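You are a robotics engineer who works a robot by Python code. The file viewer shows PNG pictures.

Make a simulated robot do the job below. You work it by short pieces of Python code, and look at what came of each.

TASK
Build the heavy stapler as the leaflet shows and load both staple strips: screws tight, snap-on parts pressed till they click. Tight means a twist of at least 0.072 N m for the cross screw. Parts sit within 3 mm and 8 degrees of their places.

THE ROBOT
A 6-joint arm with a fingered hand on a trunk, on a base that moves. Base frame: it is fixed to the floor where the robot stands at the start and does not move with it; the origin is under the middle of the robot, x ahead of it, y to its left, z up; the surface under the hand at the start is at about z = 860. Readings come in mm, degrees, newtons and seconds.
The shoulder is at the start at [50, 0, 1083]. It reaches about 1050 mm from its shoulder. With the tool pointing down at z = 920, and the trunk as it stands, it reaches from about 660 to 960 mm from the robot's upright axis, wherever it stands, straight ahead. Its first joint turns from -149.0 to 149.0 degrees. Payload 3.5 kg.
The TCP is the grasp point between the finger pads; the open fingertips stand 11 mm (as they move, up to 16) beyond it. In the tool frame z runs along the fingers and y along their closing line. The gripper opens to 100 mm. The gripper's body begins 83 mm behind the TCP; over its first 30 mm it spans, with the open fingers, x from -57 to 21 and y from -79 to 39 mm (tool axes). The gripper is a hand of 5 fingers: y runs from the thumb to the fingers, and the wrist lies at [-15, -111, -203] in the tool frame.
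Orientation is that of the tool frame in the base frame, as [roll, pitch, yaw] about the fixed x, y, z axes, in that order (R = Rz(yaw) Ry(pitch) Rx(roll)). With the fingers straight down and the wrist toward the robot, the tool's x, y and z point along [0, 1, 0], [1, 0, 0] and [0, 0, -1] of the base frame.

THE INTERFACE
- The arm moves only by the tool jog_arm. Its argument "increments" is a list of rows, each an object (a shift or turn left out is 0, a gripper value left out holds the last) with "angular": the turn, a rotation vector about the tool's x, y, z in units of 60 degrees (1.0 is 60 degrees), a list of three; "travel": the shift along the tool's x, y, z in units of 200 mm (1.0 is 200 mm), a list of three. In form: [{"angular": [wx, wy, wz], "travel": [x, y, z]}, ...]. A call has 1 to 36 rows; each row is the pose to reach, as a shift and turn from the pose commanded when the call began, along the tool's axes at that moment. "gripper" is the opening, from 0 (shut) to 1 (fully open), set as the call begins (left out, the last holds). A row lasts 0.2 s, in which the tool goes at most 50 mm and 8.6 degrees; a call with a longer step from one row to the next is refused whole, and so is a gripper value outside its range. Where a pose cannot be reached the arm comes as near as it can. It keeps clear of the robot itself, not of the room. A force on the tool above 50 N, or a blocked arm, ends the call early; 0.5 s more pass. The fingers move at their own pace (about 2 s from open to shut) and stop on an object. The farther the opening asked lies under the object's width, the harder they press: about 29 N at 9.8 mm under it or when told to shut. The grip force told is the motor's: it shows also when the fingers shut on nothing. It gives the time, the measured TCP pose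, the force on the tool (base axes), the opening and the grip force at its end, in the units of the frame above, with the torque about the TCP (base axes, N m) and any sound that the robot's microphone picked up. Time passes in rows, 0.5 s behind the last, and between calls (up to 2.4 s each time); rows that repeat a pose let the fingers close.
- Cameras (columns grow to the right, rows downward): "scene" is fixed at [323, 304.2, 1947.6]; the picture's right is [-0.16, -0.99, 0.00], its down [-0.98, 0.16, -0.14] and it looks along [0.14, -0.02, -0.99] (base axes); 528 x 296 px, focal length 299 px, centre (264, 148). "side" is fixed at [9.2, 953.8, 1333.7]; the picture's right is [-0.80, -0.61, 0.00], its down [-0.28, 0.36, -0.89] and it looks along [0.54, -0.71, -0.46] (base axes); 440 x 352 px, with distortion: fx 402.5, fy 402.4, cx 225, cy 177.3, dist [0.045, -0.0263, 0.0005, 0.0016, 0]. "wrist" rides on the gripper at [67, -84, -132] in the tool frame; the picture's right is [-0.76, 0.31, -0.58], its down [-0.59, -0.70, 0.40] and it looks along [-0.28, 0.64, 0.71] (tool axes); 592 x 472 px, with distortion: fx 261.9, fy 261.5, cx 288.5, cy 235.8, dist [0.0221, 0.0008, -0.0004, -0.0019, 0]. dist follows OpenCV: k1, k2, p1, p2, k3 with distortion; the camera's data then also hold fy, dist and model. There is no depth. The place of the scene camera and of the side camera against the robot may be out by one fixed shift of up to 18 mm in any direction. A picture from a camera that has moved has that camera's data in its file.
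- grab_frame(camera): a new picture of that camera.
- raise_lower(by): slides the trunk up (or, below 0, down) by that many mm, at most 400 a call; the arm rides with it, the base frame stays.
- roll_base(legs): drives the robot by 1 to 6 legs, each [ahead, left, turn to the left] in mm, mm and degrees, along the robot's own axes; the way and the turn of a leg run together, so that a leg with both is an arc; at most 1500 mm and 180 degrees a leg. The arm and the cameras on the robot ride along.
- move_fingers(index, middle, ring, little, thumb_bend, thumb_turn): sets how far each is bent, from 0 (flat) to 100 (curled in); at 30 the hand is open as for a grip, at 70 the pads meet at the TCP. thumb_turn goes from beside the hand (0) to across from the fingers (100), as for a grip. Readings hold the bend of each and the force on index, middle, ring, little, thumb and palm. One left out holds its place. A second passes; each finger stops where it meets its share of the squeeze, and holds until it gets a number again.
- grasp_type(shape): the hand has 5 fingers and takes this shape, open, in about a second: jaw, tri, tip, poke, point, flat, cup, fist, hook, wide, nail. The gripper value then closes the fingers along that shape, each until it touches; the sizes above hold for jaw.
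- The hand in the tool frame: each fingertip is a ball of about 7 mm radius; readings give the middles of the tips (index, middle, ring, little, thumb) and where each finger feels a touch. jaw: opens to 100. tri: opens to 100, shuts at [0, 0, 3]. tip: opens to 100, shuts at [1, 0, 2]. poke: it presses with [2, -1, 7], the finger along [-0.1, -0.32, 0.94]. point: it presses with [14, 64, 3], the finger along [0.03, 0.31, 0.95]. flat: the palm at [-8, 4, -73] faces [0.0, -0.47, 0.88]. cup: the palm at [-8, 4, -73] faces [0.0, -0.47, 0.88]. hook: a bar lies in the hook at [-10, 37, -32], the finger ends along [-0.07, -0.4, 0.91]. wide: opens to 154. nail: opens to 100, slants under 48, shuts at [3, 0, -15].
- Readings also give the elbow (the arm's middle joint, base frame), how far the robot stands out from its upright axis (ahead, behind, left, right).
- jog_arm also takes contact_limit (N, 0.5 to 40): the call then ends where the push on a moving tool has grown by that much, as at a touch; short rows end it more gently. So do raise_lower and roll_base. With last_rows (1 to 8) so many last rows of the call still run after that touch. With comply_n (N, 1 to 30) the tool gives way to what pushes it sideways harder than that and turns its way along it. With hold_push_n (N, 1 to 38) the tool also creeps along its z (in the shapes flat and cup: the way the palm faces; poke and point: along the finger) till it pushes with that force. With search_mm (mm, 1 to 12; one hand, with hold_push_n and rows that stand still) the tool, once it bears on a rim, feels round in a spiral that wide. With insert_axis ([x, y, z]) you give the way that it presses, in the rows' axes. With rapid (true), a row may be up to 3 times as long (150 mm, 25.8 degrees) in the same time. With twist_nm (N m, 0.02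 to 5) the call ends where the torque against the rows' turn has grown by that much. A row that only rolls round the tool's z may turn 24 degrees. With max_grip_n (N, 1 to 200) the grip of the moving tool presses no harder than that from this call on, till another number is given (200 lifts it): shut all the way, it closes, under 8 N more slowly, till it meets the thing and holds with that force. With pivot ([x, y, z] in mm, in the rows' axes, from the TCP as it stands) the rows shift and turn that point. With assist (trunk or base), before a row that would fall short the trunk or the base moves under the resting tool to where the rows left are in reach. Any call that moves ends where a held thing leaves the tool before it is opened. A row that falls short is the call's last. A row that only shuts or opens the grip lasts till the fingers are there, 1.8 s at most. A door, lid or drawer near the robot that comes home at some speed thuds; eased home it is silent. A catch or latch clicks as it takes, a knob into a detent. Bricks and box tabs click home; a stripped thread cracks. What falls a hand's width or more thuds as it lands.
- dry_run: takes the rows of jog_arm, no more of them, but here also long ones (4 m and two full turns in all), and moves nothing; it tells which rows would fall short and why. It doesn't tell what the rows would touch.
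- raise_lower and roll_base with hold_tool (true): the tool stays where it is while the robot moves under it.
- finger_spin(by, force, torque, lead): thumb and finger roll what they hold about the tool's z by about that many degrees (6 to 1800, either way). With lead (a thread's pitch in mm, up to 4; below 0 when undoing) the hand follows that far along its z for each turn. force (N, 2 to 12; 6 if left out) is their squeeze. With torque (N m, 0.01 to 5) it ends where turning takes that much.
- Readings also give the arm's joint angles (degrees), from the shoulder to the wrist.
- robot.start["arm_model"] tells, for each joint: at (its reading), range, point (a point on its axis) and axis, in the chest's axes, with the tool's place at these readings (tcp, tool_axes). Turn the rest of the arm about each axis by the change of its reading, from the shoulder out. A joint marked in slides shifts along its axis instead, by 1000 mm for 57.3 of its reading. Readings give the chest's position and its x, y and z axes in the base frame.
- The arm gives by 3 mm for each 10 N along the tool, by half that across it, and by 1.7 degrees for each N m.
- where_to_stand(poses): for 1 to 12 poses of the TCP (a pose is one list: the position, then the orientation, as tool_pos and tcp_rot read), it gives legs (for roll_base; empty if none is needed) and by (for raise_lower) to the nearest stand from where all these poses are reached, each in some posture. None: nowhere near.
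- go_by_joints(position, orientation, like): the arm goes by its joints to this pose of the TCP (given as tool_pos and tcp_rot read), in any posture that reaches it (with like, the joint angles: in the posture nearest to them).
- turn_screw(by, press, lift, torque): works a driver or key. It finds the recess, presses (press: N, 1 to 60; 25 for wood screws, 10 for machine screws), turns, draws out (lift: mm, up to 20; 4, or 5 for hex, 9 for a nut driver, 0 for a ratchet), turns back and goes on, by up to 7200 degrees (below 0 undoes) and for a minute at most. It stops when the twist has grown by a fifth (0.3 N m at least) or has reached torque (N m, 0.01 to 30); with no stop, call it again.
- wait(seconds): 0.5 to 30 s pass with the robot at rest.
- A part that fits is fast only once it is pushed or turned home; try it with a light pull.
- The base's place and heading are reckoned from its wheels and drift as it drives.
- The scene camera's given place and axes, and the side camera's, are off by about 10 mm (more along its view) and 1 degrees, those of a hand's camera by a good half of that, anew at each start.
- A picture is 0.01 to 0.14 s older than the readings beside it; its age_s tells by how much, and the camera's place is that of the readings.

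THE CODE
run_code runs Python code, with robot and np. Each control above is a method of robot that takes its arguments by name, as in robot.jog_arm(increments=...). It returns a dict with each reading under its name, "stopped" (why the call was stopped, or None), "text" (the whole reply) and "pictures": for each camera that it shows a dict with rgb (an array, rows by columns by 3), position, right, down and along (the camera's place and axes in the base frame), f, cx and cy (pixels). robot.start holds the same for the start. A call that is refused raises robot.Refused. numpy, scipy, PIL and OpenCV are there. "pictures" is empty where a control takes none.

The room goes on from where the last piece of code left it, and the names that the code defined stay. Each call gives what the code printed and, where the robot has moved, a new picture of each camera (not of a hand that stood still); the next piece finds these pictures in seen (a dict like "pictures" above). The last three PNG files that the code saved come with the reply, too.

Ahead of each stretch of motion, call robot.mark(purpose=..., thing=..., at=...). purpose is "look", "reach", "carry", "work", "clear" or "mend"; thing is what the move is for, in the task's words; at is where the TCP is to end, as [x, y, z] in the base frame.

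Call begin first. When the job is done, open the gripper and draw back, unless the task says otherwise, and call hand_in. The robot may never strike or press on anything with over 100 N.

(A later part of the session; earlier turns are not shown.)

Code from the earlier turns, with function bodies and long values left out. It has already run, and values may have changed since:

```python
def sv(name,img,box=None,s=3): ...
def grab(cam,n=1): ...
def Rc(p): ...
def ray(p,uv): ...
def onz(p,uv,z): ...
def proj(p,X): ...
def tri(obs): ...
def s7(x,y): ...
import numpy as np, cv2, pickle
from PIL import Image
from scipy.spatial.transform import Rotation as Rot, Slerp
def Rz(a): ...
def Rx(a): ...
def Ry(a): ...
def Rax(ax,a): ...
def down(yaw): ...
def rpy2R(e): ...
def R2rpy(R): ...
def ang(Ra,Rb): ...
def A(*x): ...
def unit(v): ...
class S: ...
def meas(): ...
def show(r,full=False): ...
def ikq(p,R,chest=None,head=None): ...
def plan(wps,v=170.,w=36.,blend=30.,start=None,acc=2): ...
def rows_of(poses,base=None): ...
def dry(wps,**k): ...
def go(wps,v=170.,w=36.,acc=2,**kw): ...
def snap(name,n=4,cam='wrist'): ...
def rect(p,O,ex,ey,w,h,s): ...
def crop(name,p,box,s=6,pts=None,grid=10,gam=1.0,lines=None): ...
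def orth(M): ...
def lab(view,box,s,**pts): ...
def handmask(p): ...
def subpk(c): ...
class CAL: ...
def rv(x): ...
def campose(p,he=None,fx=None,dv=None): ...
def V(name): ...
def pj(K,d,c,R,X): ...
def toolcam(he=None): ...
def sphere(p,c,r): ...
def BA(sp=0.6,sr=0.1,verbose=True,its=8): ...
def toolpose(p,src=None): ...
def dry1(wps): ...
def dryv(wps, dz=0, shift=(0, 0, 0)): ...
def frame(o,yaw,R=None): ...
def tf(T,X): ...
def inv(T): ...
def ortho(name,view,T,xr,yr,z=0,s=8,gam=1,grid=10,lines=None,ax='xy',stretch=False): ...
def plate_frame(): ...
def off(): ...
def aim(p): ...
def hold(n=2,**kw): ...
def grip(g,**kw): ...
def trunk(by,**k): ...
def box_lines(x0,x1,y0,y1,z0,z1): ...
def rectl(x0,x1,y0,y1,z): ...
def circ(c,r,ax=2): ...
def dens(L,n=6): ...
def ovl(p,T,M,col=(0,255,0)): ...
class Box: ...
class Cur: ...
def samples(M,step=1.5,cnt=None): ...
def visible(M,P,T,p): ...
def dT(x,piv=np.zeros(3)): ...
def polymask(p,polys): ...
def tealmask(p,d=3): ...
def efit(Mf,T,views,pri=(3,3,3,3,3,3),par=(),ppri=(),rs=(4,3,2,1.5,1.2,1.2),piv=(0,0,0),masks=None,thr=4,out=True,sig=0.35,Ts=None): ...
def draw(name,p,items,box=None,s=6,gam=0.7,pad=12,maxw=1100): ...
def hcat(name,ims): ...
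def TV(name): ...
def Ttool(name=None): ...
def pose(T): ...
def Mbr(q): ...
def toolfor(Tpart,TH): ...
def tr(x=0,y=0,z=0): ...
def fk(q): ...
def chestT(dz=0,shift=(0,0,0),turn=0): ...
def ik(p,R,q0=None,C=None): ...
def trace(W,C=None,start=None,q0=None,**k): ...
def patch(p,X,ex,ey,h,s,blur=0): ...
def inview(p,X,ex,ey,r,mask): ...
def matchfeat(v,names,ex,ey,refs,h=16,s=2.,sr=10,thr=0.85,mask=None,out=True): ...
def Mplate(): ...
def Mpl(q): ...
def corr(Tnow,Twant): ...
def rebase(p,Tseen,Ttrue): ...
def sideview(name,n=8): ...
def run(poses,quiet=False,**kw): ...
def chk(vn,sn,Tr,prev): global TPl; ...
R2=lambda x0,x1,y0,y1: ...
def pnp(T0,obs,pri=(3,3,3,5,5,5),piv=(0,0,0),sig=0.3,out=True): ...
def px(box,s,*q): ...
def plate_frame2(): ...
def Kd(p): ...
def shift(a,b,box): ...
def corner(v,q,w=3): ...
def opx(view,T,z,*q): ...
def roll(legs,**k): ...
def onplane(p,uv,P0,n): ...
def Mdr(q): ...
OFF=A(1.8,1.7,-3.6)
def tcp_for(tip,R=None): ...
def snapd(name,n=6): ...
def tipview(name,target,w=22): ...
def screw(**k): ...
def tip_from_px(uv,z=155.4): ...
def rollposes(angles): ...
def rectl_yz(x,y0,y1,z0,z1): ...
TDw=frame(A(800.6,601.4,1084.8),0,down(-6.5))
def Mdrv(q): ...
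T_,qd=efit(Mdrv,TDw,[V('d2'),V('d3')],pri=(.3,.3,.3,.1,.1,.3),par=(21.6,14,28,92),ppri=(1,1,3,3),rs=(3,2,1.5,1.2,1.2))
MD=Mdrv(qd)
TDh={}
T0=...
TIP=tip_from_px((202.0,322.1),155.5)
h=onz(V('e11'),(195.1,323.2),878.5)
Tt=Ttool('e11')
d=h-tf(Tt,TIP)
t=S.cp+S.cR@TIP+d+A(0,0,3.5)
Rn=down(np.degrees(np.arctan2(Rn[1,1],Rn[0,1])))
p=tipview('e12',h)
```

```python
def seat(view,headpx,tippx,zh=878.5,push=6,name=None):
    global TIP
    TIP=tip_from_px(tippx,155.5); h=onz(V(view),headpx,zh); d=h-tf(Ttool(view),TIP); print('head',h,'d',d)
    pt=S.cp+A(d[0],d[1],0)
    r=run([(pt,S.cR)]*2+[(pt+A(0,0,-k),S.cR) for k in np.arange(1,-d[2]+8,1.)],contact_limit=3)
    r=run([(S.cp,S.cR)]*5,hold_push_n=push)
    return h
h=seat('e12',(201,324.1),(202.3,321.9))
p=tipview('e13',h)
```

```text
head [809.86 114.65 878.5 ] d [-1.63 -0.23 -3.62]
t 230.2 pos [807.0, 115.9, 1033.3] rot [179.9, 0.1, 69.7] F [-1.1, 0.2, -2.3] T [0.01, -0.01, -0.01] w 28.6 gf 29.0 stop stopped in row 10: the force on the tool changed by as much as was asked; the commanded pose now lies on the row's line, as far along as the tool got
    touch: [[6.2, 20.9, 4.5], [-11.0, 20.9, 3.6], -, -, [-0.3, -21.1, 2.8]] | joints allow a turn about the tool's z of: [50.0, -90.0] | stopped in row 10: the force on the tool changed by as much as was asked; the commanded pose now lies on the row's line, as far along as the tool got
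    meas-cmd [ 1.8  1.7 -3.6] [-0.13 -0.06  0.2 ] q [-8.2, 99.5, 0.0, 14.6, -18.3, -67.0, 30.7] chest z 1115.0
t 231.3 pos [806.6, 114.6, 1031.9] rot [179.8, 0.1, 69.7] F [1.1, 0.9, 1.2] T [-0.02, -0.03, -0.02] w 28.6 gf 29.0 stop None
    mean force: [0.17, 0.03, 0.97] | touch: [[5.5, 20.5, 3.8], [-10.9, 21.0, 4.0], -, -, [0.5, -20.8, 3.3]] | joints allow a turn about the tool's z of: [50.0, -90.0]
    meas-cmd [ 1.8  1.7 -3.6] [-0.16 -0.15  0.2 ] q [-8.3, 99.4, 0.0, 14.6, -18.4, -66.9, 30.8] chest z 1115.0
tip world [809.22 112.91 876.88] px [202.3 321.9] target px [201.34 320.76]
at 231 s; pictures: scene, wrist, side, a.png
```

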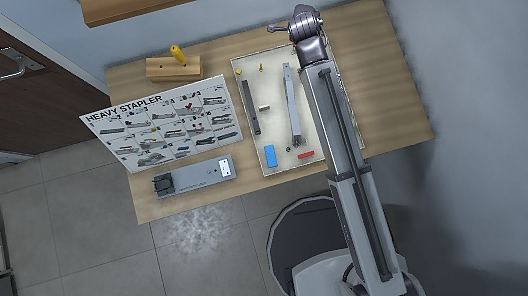

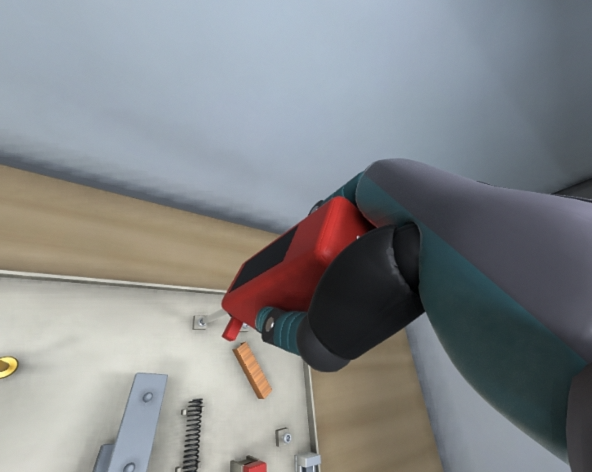

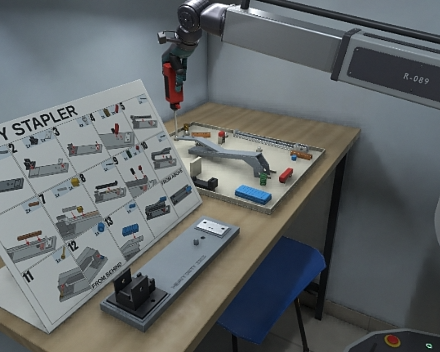

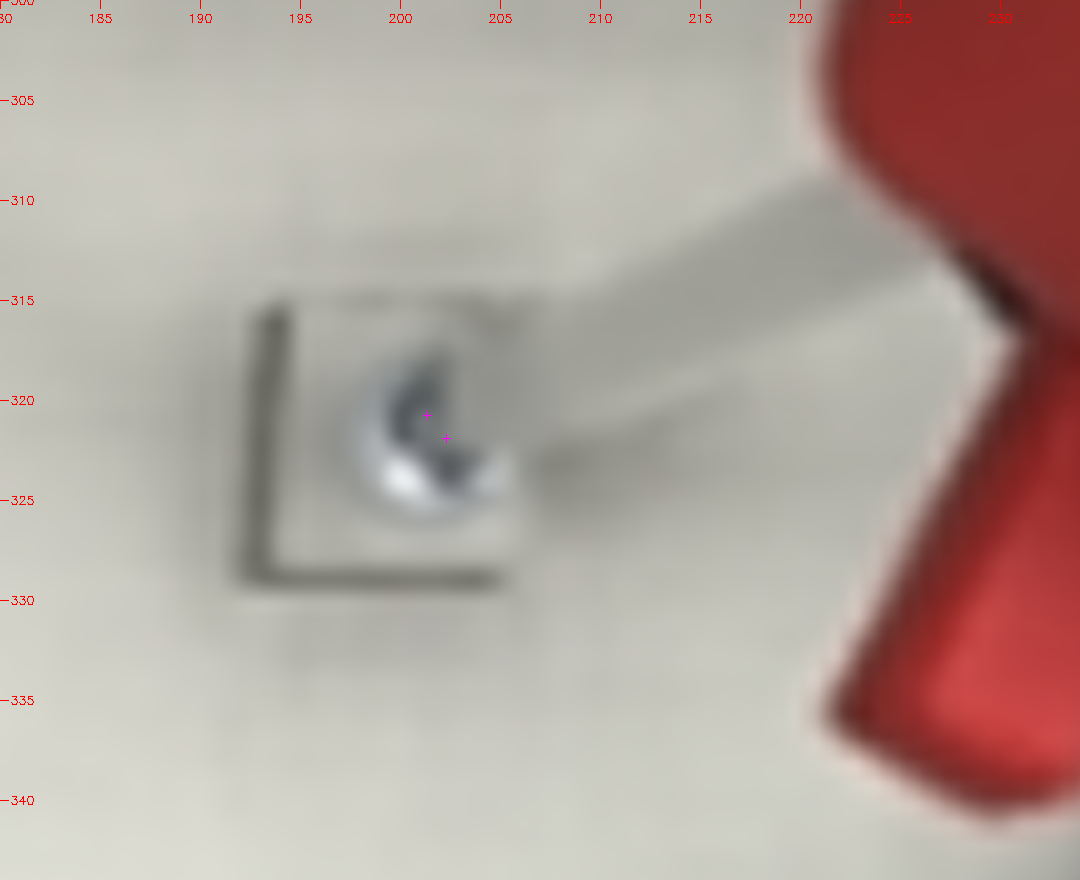

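```python
p=V('e13'); d=onz(p,(202.6,320.9),878.5)-onz(p,(202.2,320.9),878.5)
for k in range(3):
    r=run(rollposes([5,10,15,15]),hold_push_n=5)
p=tipview('e14',h)
```

```text
t 232.4 pos [807.2, 114.2, 1032.4] rot [179.9, -0.3, 54.2] F [0.1, 0.8, 2.8] T [-0.02, -0.02, -0.04] w 28.6 gf 29.0 stop None
    touch: [[6.4, 20.9, 4.5], [-10.3, 20.8, 4.5], -, -, [0.7, -20.1, 3.6]] | joints allow a turn about the tool's z of: [40.0, -100.0]
    meas-cmd [ 1.8  1.7 -3.6] [ 0.19 -0.26 -0.3 ] q [-10.1, 99.2, 0.0, 15.4, -26.7, -73.1, 47.8] chest z 1115.0
t 233.7 pos [806.1, 115.8, 1032.2] rot [179.9, -0.1, 39.4] F [0.4, -0.8, 1.1] T [-0.04, -0.04, 0.02] w 28.3 gf 28.8 stop None
    touch: [[5.6, 21.2, 4.1], [-12.2, 20.7, 3.5], -, -, [-0.1, -20.5, 3.3]] | joints allow a turn about the tool's z of: [20.0, -120.0]
    meas-cmd [ 1.8  1.7 -3.6] [-0.01 -0.14 -0.1 ] q [-11.8, 99.0, 0.0, 16.6, -32.7, -81.2, 62.3] chest z 1115.0
t 234.9 pos [807.6, 116.1, 1033.2] rot [179.7, -0.1, 24.7] F [0.7, 0.5, 1.0] T [0.0, -0.03, 0.03] w 28.3 gf 29.5 stop None
    touch: [[6.2, 21.3, 4.0], [-11.5, 20.8, 4.4], -, -, [0.3, -20.7, 2.9]] | joints allow a turn about the tool's z of: [10.0, -130.0]
    meas-cmd [ 1.8  1.7 -3.6] [-0.23 -0.22  0.2 ] q [-12.8, 98.7, 0.0, 18.2, -36.3, -89.8, 75.3] chest z 1115.0
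tip world [809.62 113.7  877.79] px [202.3 321.9] target px [201.65 322.16]
at 235 s; pictures: scene, wrist, side, a.png
```

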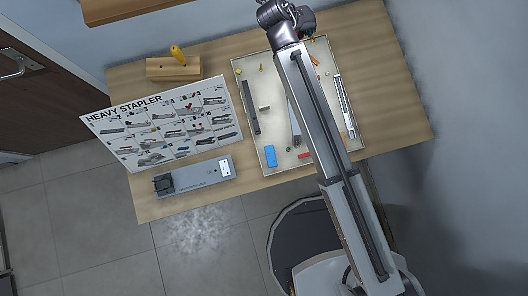

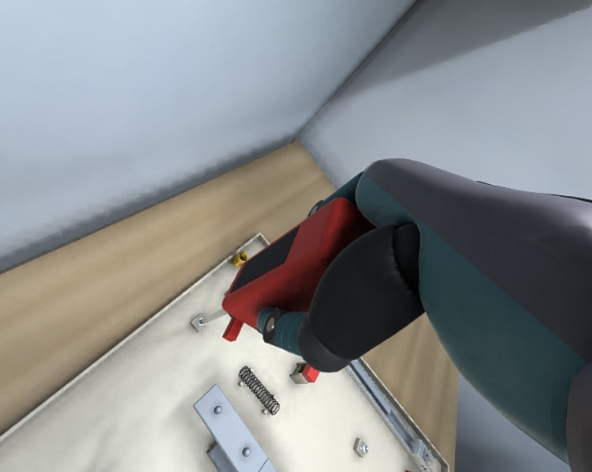

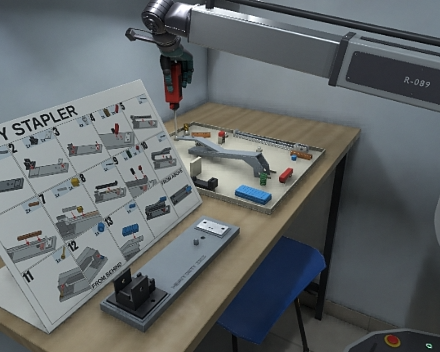

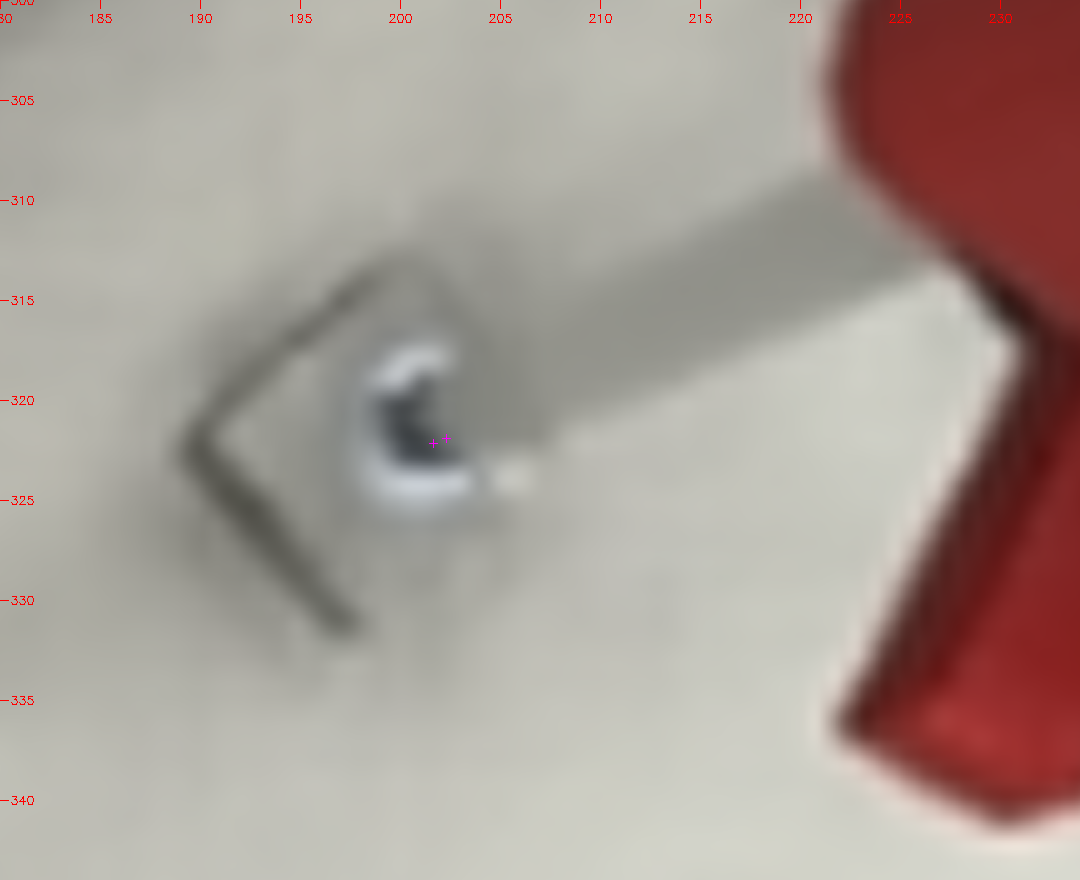

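```python
p0=snapd('s1_down')
robot.mark(purpose='carry',thing='first cross screw',at=list(S.cp+A(0,0,16)))
r=go([(S.cp+A(0,0,16),None)],v=30)
p1=snapd('s1_up')
a=crop(None,p0,(175,295,235,355),12,grid=5); b=crop(None,p1,(175,295,235,355),12,grid=5)
Image.fromarray(np.hstack([a,b])).save('a.png')
print(r['text'])
```

```text
t 236.3 pos [807.0, 117.2, 1046.8] rot [179.8, 0.0, 24.8] F [-0.7, -1.0, -3.5] T [0.02, 0.0, 0.0] w 28.3 gf 28.9 stop None
    touch: [[5.8, 21.6, 4.0], [-11.7, 20.8, 3.5], -, -, [0.0, -21.9, 3.1]] | joints allow a turn about the tool's z of: [10.0, -130.0]
    meas-cmd [ 1.2  2.8 -6. ] [-0.18 -0.08  0.3 ] q [-12.8, 99.7, 0.0, 18.3, -36.2, -90.7, 74.6] chest z 1115.0
time_s: 236.3
tool_pos: [807.0, 117.2, 1046.8]
tcp_rot: [179.8, 0.0, 24.8]
ft_force: [-0.7, -1.0, -3.5]
wrist_torque: [0.02, 0.0, 0.0]
grip_width: 28.3
gripper_force: 28.9
shape: jaw
bend: [55.0, 55.0, 62.0, 64.0, 55.0, 100.0]
finger forces: [17.6, 8.4, 0.0, 0.0, 26.1, 0.0]
fingertips: [[5.9, 25.3, 4.0], [-12.0, 25.9, 3.2], [-27.5, 17.0, -1.0], [-42.5, 17.1, -12.7], [-0.9, -25.1, 2.5]]
touch: [[5.8, 21.6, 4.0], [-11.7, 20.8, 3.5], -, -, [0.0, -21.9, 3.1]]
joint angles: [-12.8, 99.7, 0.0, 18.3, -36.2, -90.7, 74.6]
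elbow: [651.0, 189.6, 1234.3]
joints allow a turn about the tool's z of: [10.0, -130.0]
trunk travel left (down, up): [-610.0, 100.0]
robot x, y, heading: [-67.8, 32.9, -0.1]
stands out: [915.0, 340.0, 318.0, 319.0]
chest position: [-70.8, 36.1, 1115.0]
chest axes: [[1.0, -0.0004, -0.0001], [0.0004, 1.0, -0.001], [0.0001, 0.001, 1.0]]
at 236 s; pictures: scene, wrist, side, a.png
```

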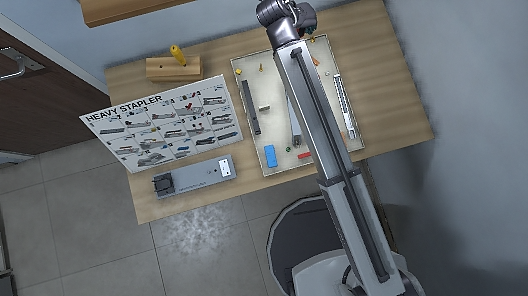

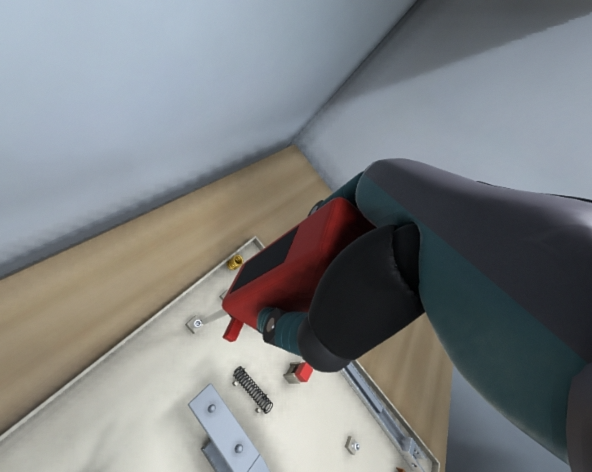

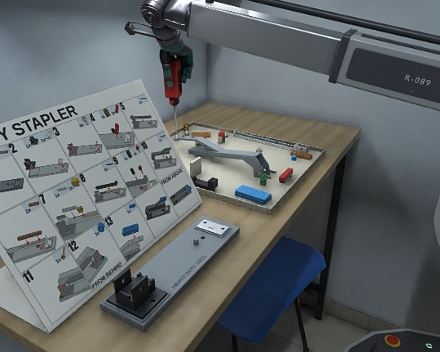

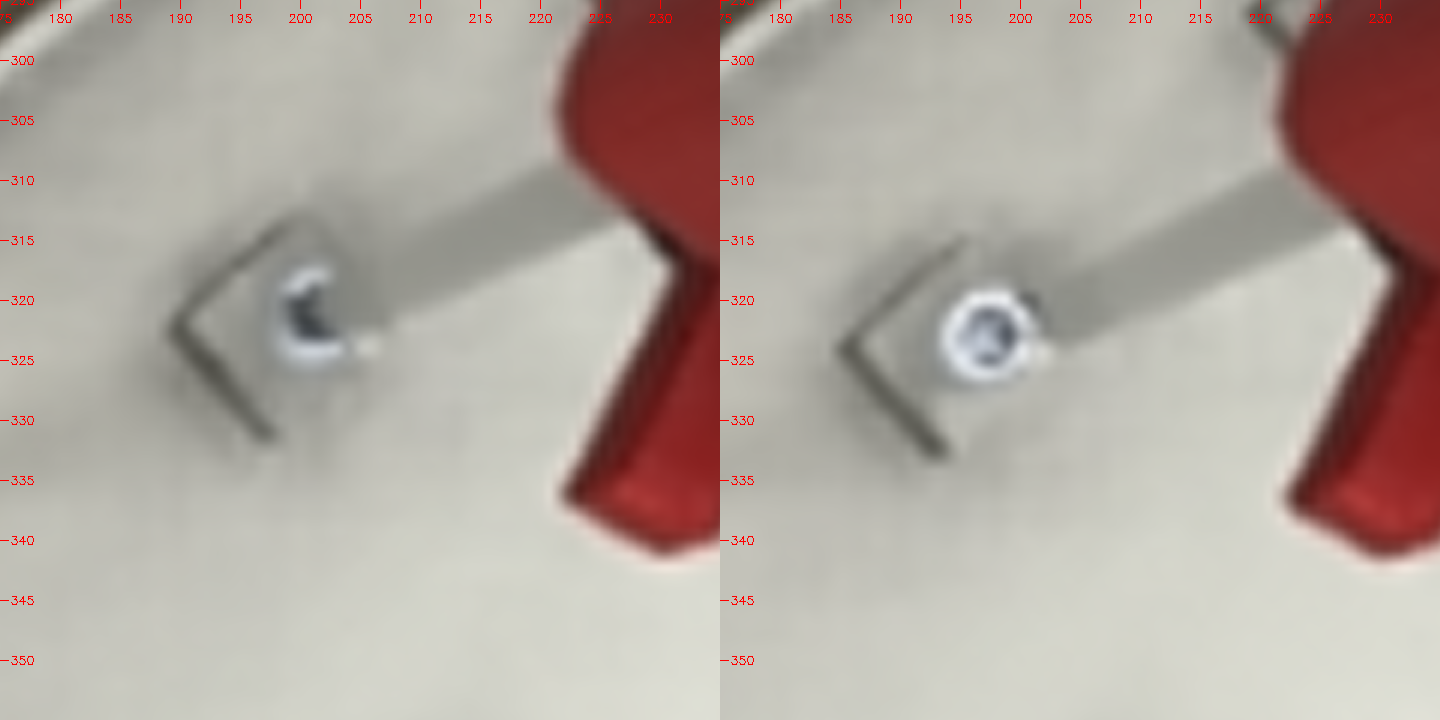

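```python
names=list(S.views.keys())
def st(n,box,s=12,lo=None,hi=None):
    v=S.views[n]; img=v['f32'] if 'f32' in v else v['rgb'].astype(np.float32)
    x0,y0,x1,y1=box
    M=np.array([[s,0,-x0*s],[0,s,-y0*s]],float)
    im=cv2.warpAffine(img,M,(int((x1-x0)*s),int((y1-y0)*s)),flags=cv2.INTER_LANCZOS4)
    lo=60 if lo is None else lo; hi=230 if hi is None else hi
    im=np.clip((im-lo)/(hi-lo)*255,0,255).astype(np.uint8).copy()
    cv2.putText(im,n,(4,14),0,0.5,(255,0,0),1)
    for x in range(-(-x0//5)*5,x1,5): cv2.line(im,(int((x-x0)*s),im.shape[0]-6),(int((x-x0)*s),im.shape[0]),(255,0,0),1)
    for y in range(-(-y0//5)*5,y1,5): cv2.line(im,(0,int((y-y0)*s)),(6,int((y-y0)*s)),(255,0,0),1)
    return im
ns=['e1','e2','e3','e4','e5','e6','e7','e8','e9','e10','e11','e12','e13','e14','s1_down','s1_up']
ims=[st(n,(188,308,218,334),12) for n in ns]
Image.fromarray(np.vstack([np.hstack(ims[i:i+4]) for i in range(0,16,4)])).save('a.png')
```

```text
at 236 s; pictures: a.png
```

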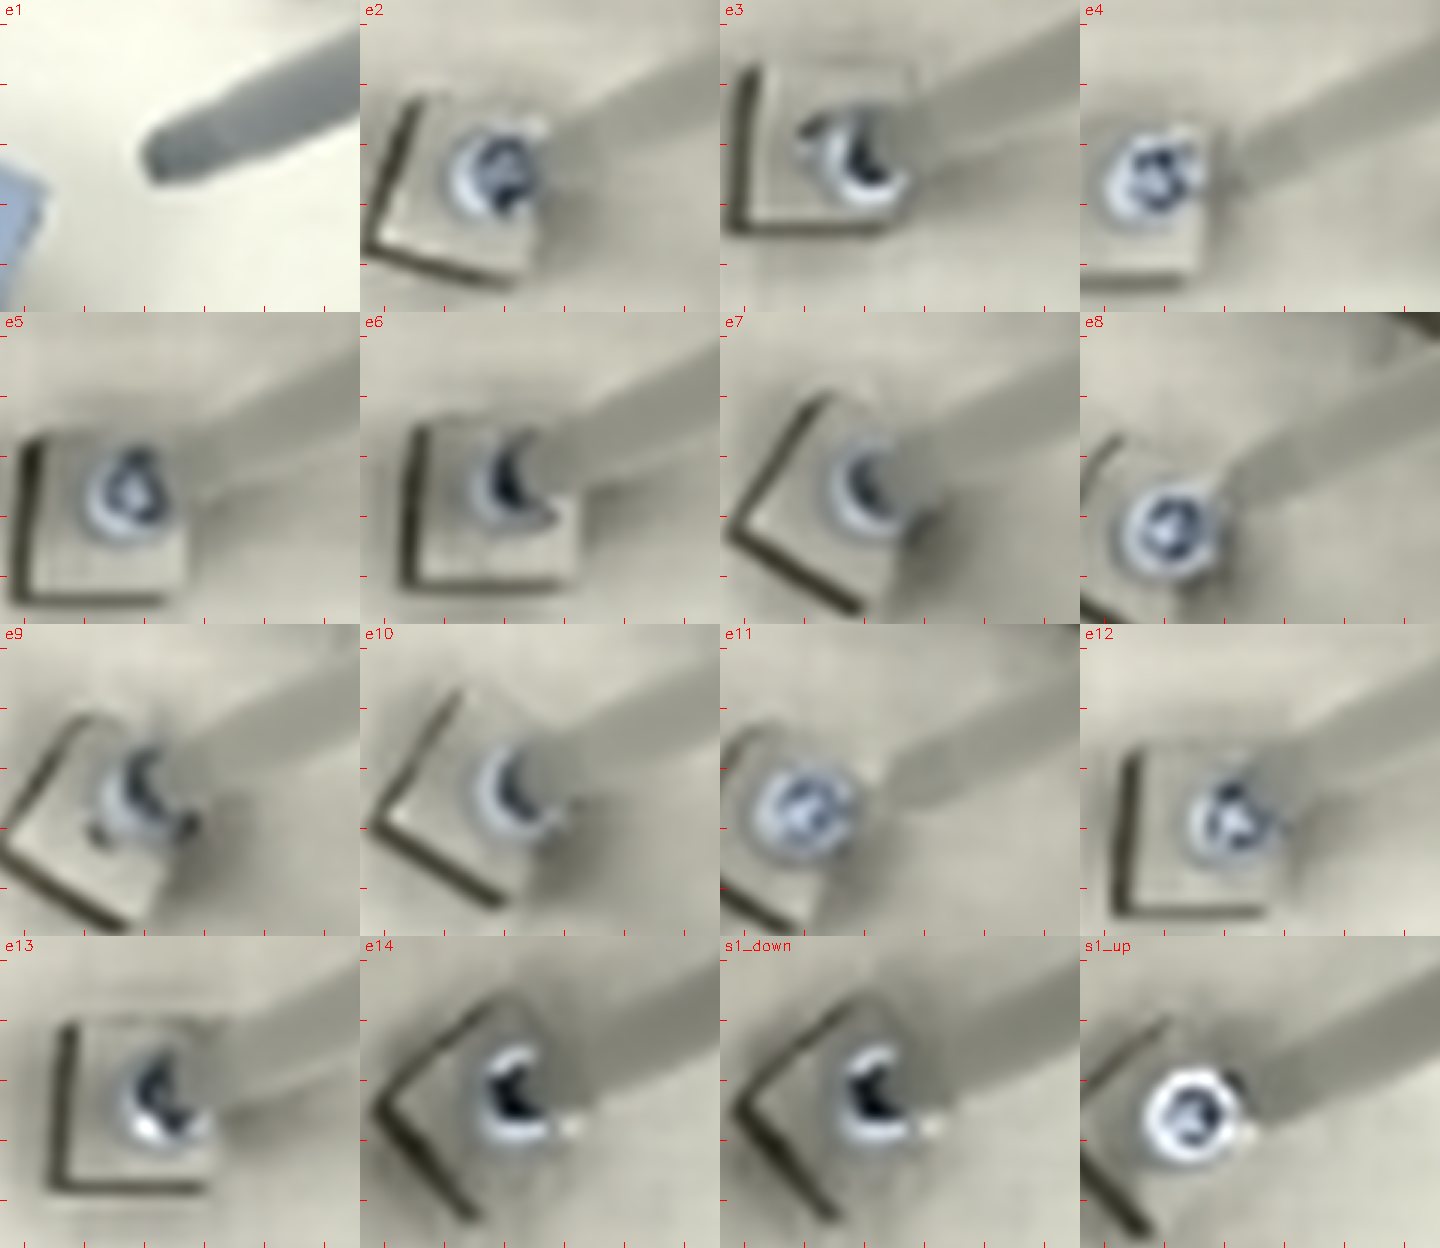

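```python
print('old TIP',TIP, 'new',tip_from_px((203.3,321.5),155.5))
robot.mark(purpose='mend',thing='first cross screw',at=[807,117,1031])
h=seat('s1_up',(197.35,323.0),(203.3,321.5),push=6)
p=snapd('f1',8)
Image.fromarray(np.hstack([st('s1_down',(188,308,218,334),20),st('f1',(188,308,218,334),20)])).save('a.png')
```

```text
old TIP [ -0.83   2.03 155.5 ] new [ -1.55   2.88 155.5 ]
head [810.08 114.8  878.5 ] d [  1.58   1.17 -12.91]
t 240.5 pos [809.6, 117.8, 1033.0] rot [179.8, 0.0, 24.8] F [0.4, -0.2, -1.3] T [0.03, -0.03, -0.01] w 28.6 gf 28.9 stop stopped in row 18: the force on the tool changed by as much as was asked; the commanded pose now lies on the row's line, as far along as the tool got
    touch: [[6.5, 21.5, 3.3], [-11.6, 21.3, 3.6], -, -, [-0.8, -20.8, 2.4]] | joints allow a turn about the tool's z of: [10.0, -130.0] | stopped in row 18: the force on the tool changed by as much as was asked; the commanded pose now lies on the row's line, as far along as the tool got
    meas-cmd [ 1.8  1.7 -3.6] [-0.18 -0.08  0.3 ] q [-12.9, 98.7, 0.0, 18.2, -36.2, -89.9, 75.2] chest z 1115.0
t 241.7 pos [809.6, 117.7, 1032.6] rot [179.8, -0.1, 24.8] F [0.7, -0.3, 2.6] T [-0.01, -0.01, -0.02] w 28.6 gf 29.5 stop None
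    mean force: [0.02, 0.19, 1.52] | touch: [[5.7, 20.9, 3.5], [-12.0, 20.9, 4.4], -, -, [-1.0, -21.1, 3.4]] | joints allow a turn about the tool's z of: [10.0, -130.0]
    meas-cmd [ 1.8  1.7 -3.6] [-0.14 -0.17  0.3 ] q [-12.9, 98.6, 0.0, 18.3, -36.2, -89.8, 75.3] chest z 1115.0
at 242 s; pictures: scene, wrist, side, a.png
```

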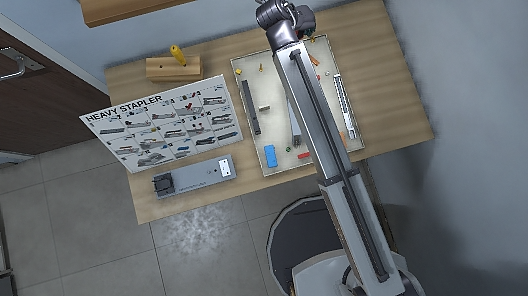

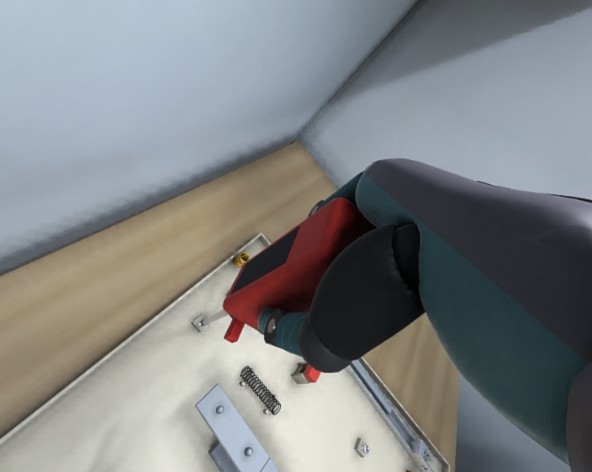

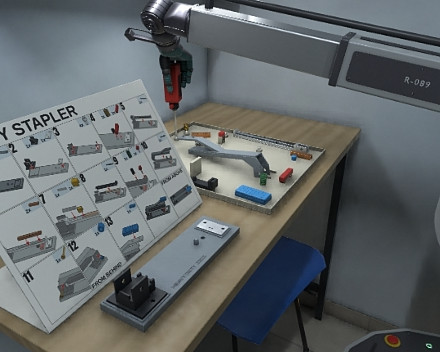

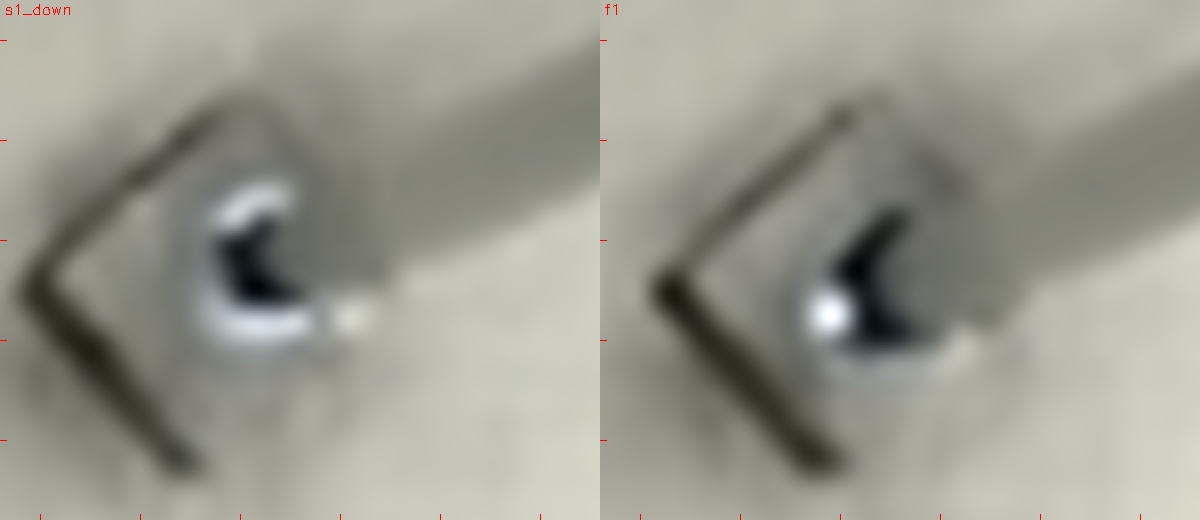

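```python
robot.mark(purpose='carry',thing='electric driver',at=[800,601,1023])
r=go([(S.cp+A(0,0,14),None,40),(A(800,135,1085),down(-50),110)])
p=snapd('f2',8)
crop('a.png',p,(150,295,240,365),10,grid=10)
q=S.views['d0'] if 'd0' in S.views else None
print([ (n,np.round(S.views[n]['tp'],1),np.round(S.views[n]['cp'],1)) for n in ['d0','d1','d2','d3','d4','d5'] if 'tp' in S.views[n]])
```

```text
t 243.2 pos [801.0, 136.8, 1078.7] rot [179.6, 0.0, 40.2] F [-0.5, 0.4, -3.0] T [-0.01, 0.0, 0.0] w 28.6 gf 29.1 stop None
    touch: [[6.1, 20.8, 3.8], [-12.1, 21.3, 3.9], -, -, [-0.7, -20.9, 2.4]] | joints allow a turn about the tool's z of: [20.0, -110.0]
    meas-cmd [ 1.   1.8 -6.3] [-0.31 -0.26  0.2 ] q [-13.4, 102.4, 0.0, 16.9, -33.0, -84.4, 61.3] chest z 1115.0
[('d0', array([ 573.7,  381.8, 1196.1]), array([ 572.,  380., 1200.])), ('d1', array([ 548.4,  573.7, 1195.8]), array([ 547.4,  571.9, 1198.8])), ('d2', array([ 800.5,  600. , 1099.6]), array([ 800. ,  598.7, 1103.5])), ('d3', array([ 801.3,  600.6, 1022.7]), array([ 799.5,  599.4, 1025.8])), ('d4', array([ 801.7,  600.5, 1022.6]), array([ 799.5,  599.4, 1025.8])), ('d5', array([ 800.4,  601.5, 1093.8]), array([ 799.5,  599.4, 1097.8]))]
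at 243 s; pictures: scene, wrist, side, a.png
```

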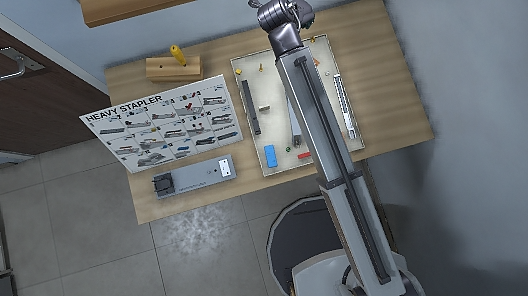

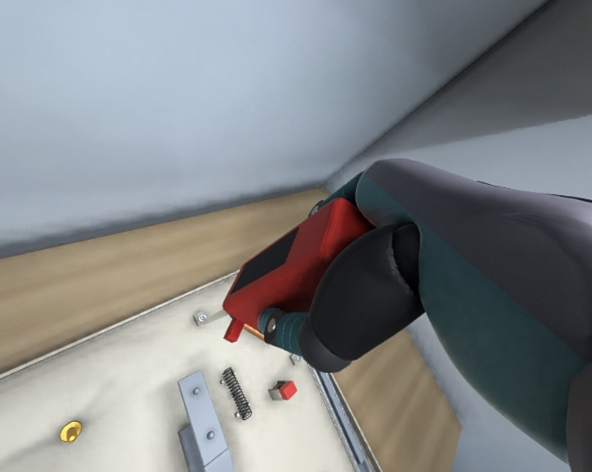

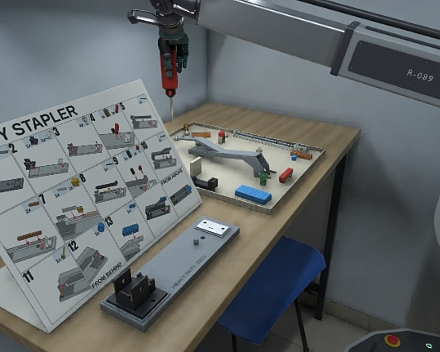

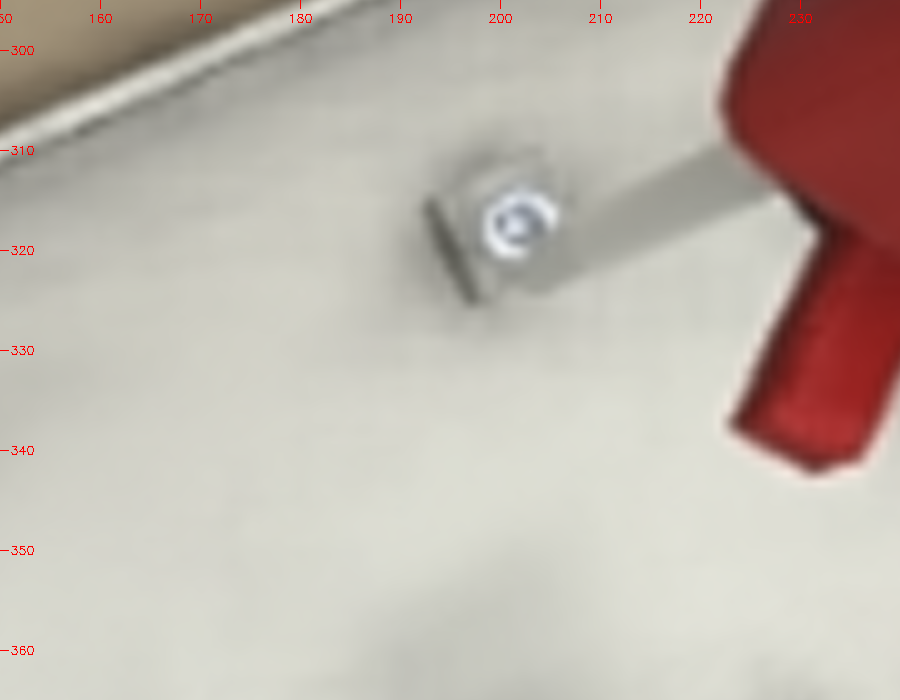

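```python
robot.mark(purpose='carry',thing='electric driver',at=[800,601,1023])
trunk(66)
roll([[45,157,0]])
W=[(A(790,330,1125),down(-20)),(A(742,470,1112),down(-6.5)),(A(750,585,1112),None),(A(799.5,599.4,1108),None,90)]
dry(W)
```

```text
t 244.6 pos [801.8, 137.3, 1143.6] rot [179.6, -0.1, 40.1] F [-0.9, 1.0, -3.5] T [0.0, -0.01, 0.0] w 28.6 gf 29.2 stop None
    touch: [[5.9, 21.8, 4.5], [-12.2, 21.4, 4.5], -, -, [-1.0, -20.7, 3.2]]
    meas-cmd [ 1.8  2.3 -7.4] chest [-69.6, 36.8, 1182.9]
t 246.3 pos [844.6, 298.8, 1144.0] rot [179.8, -0.2, 40.1] F [0.3, 0.2, -4.1] T [0.02, 0.01, -0.05] w 28.7 gf 28.7 stop None
    touch: [[6.1, 21.3, 3.9], [-11.4, 21.0, 3.6], -, -, [-1.0, -21.2, 3.8]]
[-27.2, 198.8, -0.0] [-25.6, 198.8, 1183.3] [1.0, 0.0006, -0.0001] [-0.02 -0.28  0.04]
17 every row is in reach
fingertips at the last pose, as now bent (base frame): [[828.0, 604.0, 1102.0], [827.0, 586.0, 1102.0], [816.0, 572.0, 1106.0], [815.0, 557.0, 1118.0], [777.0, 602.0, 1102.0]]
at 246 s; pictures: scene, wrist, side
```

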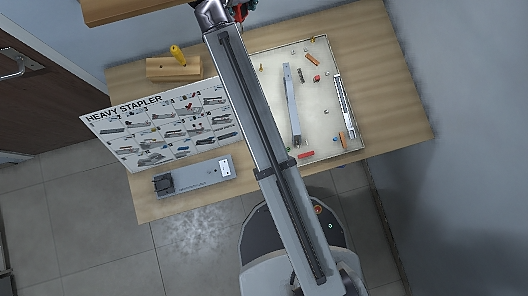

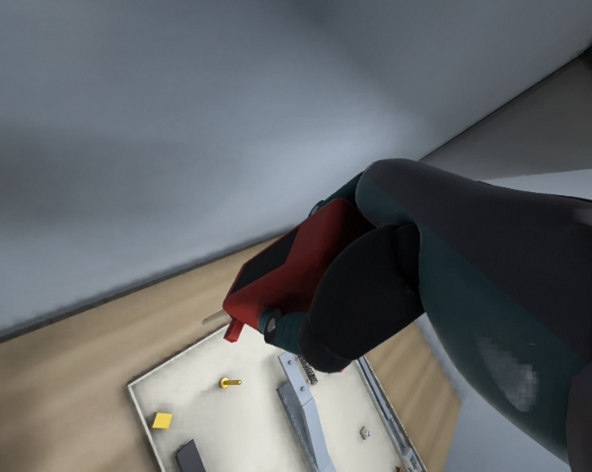

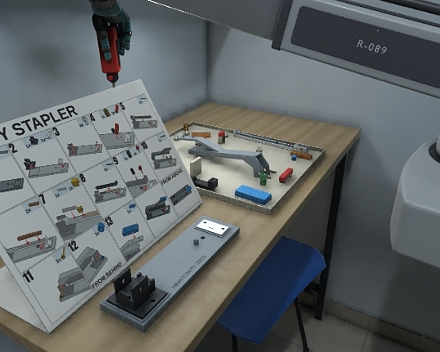

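```python
r=go(W,v=170)
p=snapd('f3',8)
p5=V('d5')
a=crop(None,p,(150,280,250,370),8,grid=10); b=crop(None,S.views['d5'],(150,280,250,370),8,grid=10)
Image.fromarray(np.hstack([a,b])).save('a.png')
print(proj(p,A(800.6,601.4,928)),proj(p5,A(800.6,601.4,928)))
```

```text
t 250.7 pos [801.3, 598.6, 1104.9] rot [179.4, -0.3, 83.4] F [0.8, 0.5, -3.5] T [0.04, 0.0, -0.01] w 28.5 gf 28.8 stop None
    touch: [[5.1, 20.5, 4.8], [-11.9, 20.9, 4.4], -, -, [-1.1, -21.5, 3.0]] | joints allow a turn about the tool's z of: [20.0, -70.0]
    meas-cmd [ 1.8 -0.8 -3.1] [ 0.23 -0.63 -0.1 ] q [-30.9, 99.1, 0.0, 17.4, -23.1, -69.3, 40.1] chest z 1183.3
[190.72 329.15] [197.16 324.78]
at 251 s; pictures: scene, wrist, side, a.png
```

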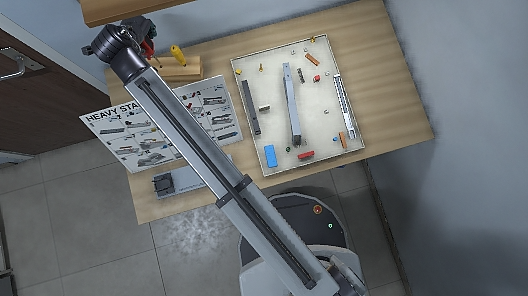

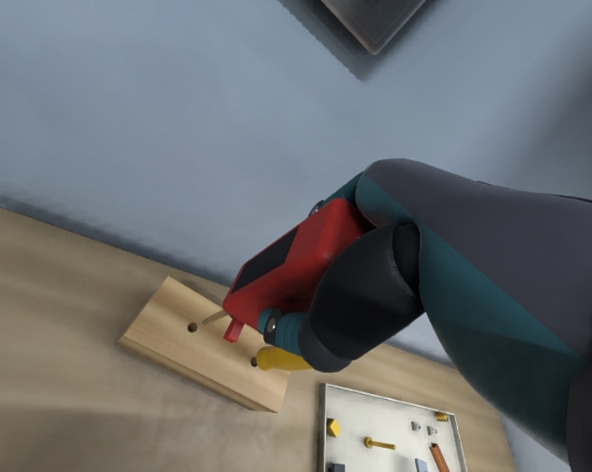

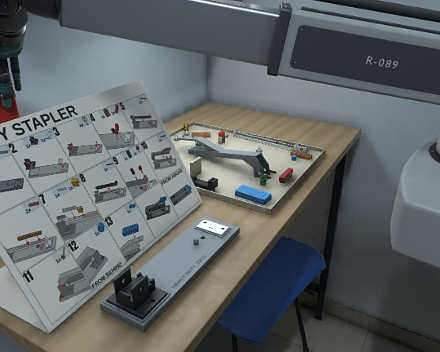

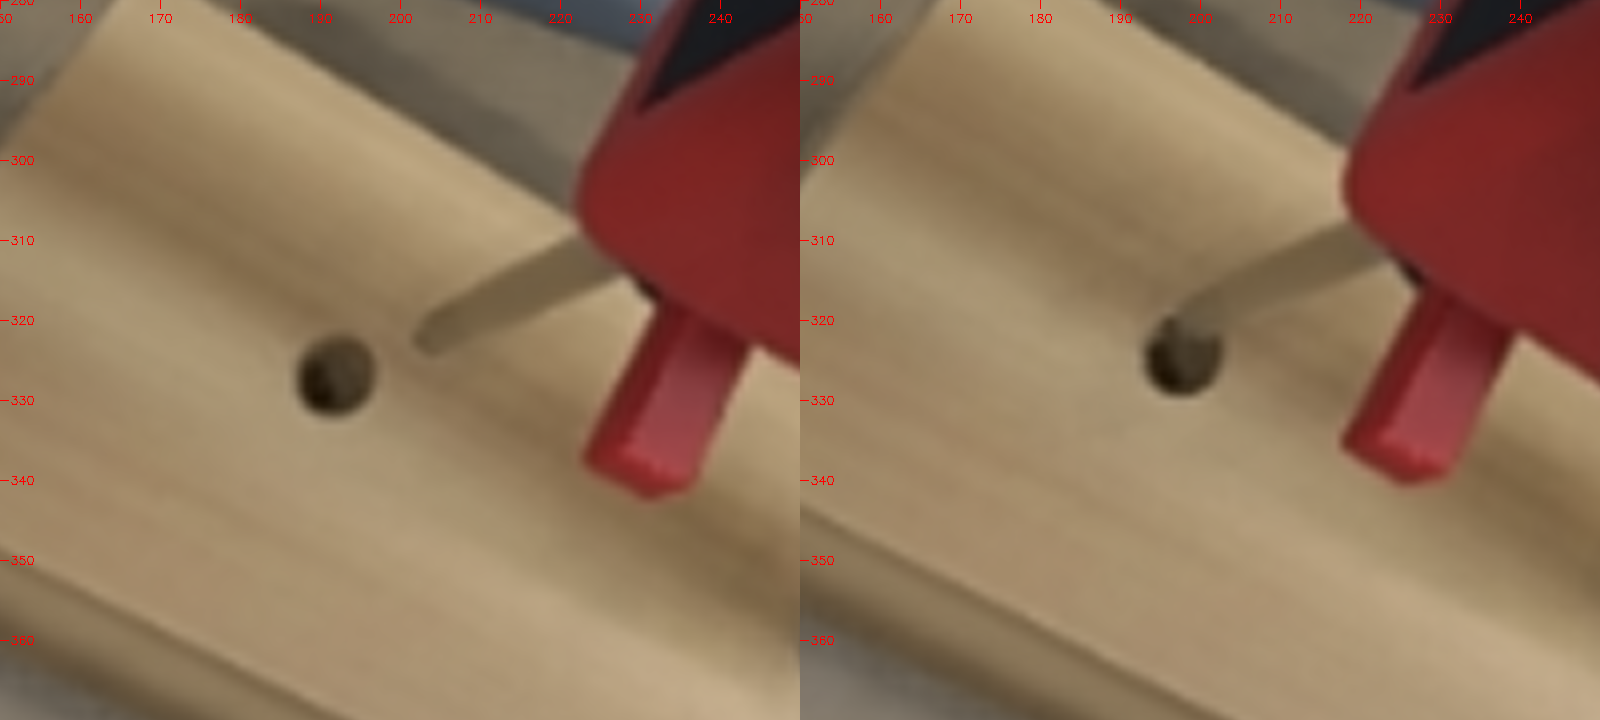

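```python
TIP=tip_from_px((203.0,322.0),155.0); h=onz(p,(192.0,326.9),928); d=h-tf(Ttool('f3'),TIP); print(TIP,h,d)
pt=S.cp+A(d[0],d[1],0)
r=go([(pt+A(0,0,-8),None,40),(pt+A(0,0,-74),None,70)])
r=go([(pt+A(0,0,-90),None,20)],contact_limit=4)
p=snapd('f4',4)
```

```text
[ -1.42   2.14 155.  ] [803.2  601.15 928.  ] [ -2.8    3.36 -22.08]
t 252.5 pos [799.1, 603.1, 1031.6] rot [179.4, -0.3, 83.4] F [0.1, 0.6, -2.9] T [-0.01, 0.01, -0.01] w 28.5 gf 28.9 stop None
    touch: [[6.3, 21.0, 4.2], [-12.2, 21.5, 4.1], -, -, [-1.0, -20.7, 2.9]] | joints allow a turn about the tool's z of: [20.0, -80.0]
    meas-cmd [ 2.4   0.34 -2.4 ] [ 0.23 -0.63 -0.1 ] q [-31.3, 93.8, 0.0, 16.9, -24.2, -64.5, 42.8] chest z 1183.3
t 254.1 pos [800.0, 602.3, 1022.6] rot [179.4, -0.3, 83.4] F [0.6, -0.5, -1.6] T [-0.02, -0.03, -0.03] w 28.5 gf 28.9 stop stopped in row 5: the force on the tool changed by as much as was asked; the commanded pose now lies on the row's line, as far along as the tool got
    touch: [[6.3, 21.0, 4.4], [-11.4, 21.0, 4.2], -, -, [-0.6, -21.3, 2.3]] | joints allow a turn about the tool's z of: [20.0, -80.0] | stopped in row 5: the force on the tool changed by as much as was asked; the commanded pose now lies on the row's line, as far along as the tool got
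    meas-cmd [ 1.8  1.7 -3.6] [ 0.23 -0.63 -0.1 ] q [-31.3, 93.1, 0.0, 16.9, -24.4, -63.9, 43.1] chest z 1183.3
at 254 s; pictures: scene, wrist, side
```

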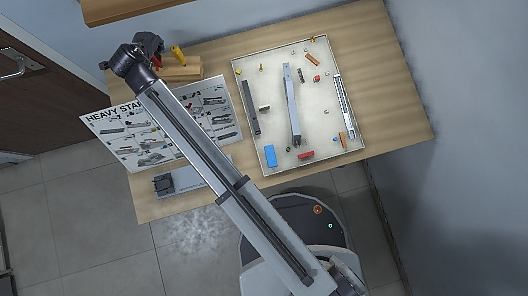

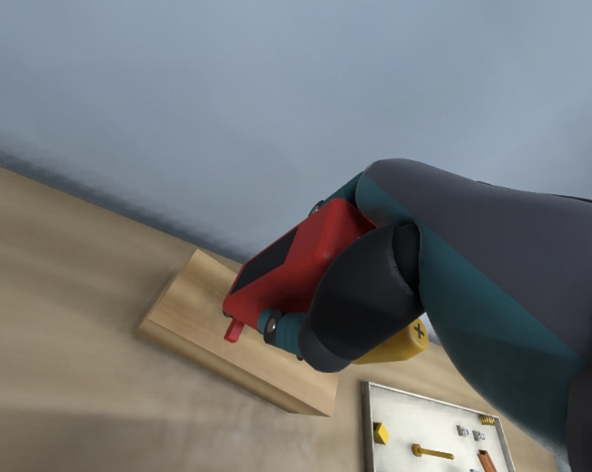

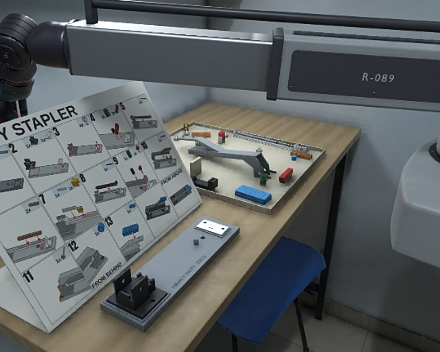

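```python
robot.mark(purpose='clear',thing='electric driver',at=[785,280,1120])
r=run([(S.cp,S.cR)]*3,gripper=0.66)
r=go([(A(S.cp[0],S.cp[1],1122),None,130),(A(785,540,1128),None),(A(800,290,1110),None)],v=200)
robot.mark(purpose='reach',thing='first cross screw',at=[810,114,880])
roll([[-95,-105,0]])
r=robot.grasp_type(shape='tip'); S.last=r; show(r); print(r['fingertips'],r['bend'])
p=snapd('g0',6); q=snap('g0c',6,'scene'); q['fixed']='scene'
```

```text
t 255.8 pos [799.5, 604.6, 1021.6] rot [179.4, -0.3, 83.4] F [0.1, 0.8, 0.3] T [0.0, 0.0, 0.02] w 66.9 gf 0.0 stop None
    mean force: [-0.18, -0.18, -0.04] | joints allow a turn about the tool's z of: [20.0, -80.0]
    meas-cmd [ 1.3  4.  -4.6] [ 0.23 -0.63 -0.1 ] q [-31.3, 93.0, 0.0, 17.0, -24.4, -63.9, 43.1] chest z 1182.7
t 259.0 pos [801.1, 292.8, 1106.2] rot [179.4, -0.4, 83.5] F [0.3, -0.5, 0.6] T [0.04, -0.04, 0.01] w 66.8 gf 0.0 stop None
    joints allow a turn about the tool's z of: [90.0, -70.0]
    meas-cmd [ 1.1  2.8 -3.8] [ 0.33 -0.64 -0.  ] q [-7.9, 100.6, 0.0, 11.5, -9.4, -64.2, 15.9] chest z 1183.4
t 260.6 pos [705.3, 187.0, 1107.0] rot [179.4, -0.2, 83.4] F [0.4, 0.2, 0.2] T [0.03, -0.01, -0.01] w 66.8 gf 0.1 stop None
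[-120.4, 91.5, -0.0] [-123.1, 92.0, 1182.9] [1.0, 0.0006, 0.0006] [ 0.13 -0.62 -0.1 ]
t 261.6 pos [705.8, 187.5, 1106.8] rot [179.4, 0.0, 83.4] F [-0.1, -0.6, 0.5] T [0.0, 0.02, 0.02] w 98.9 gf 0.0 stop None
[[0.8, 54.7, 0.1], [-9.5, -8.4, -25.8], [-23.8, -14.2, -34.7], [-35.4, -14.2, -41.9], [0.1, -57.2, 2.6]] [30.0, 86.0, 90.0, 92.0, 30.0, 99.0]
at 262 s; pictures: scene, wrist, side
```

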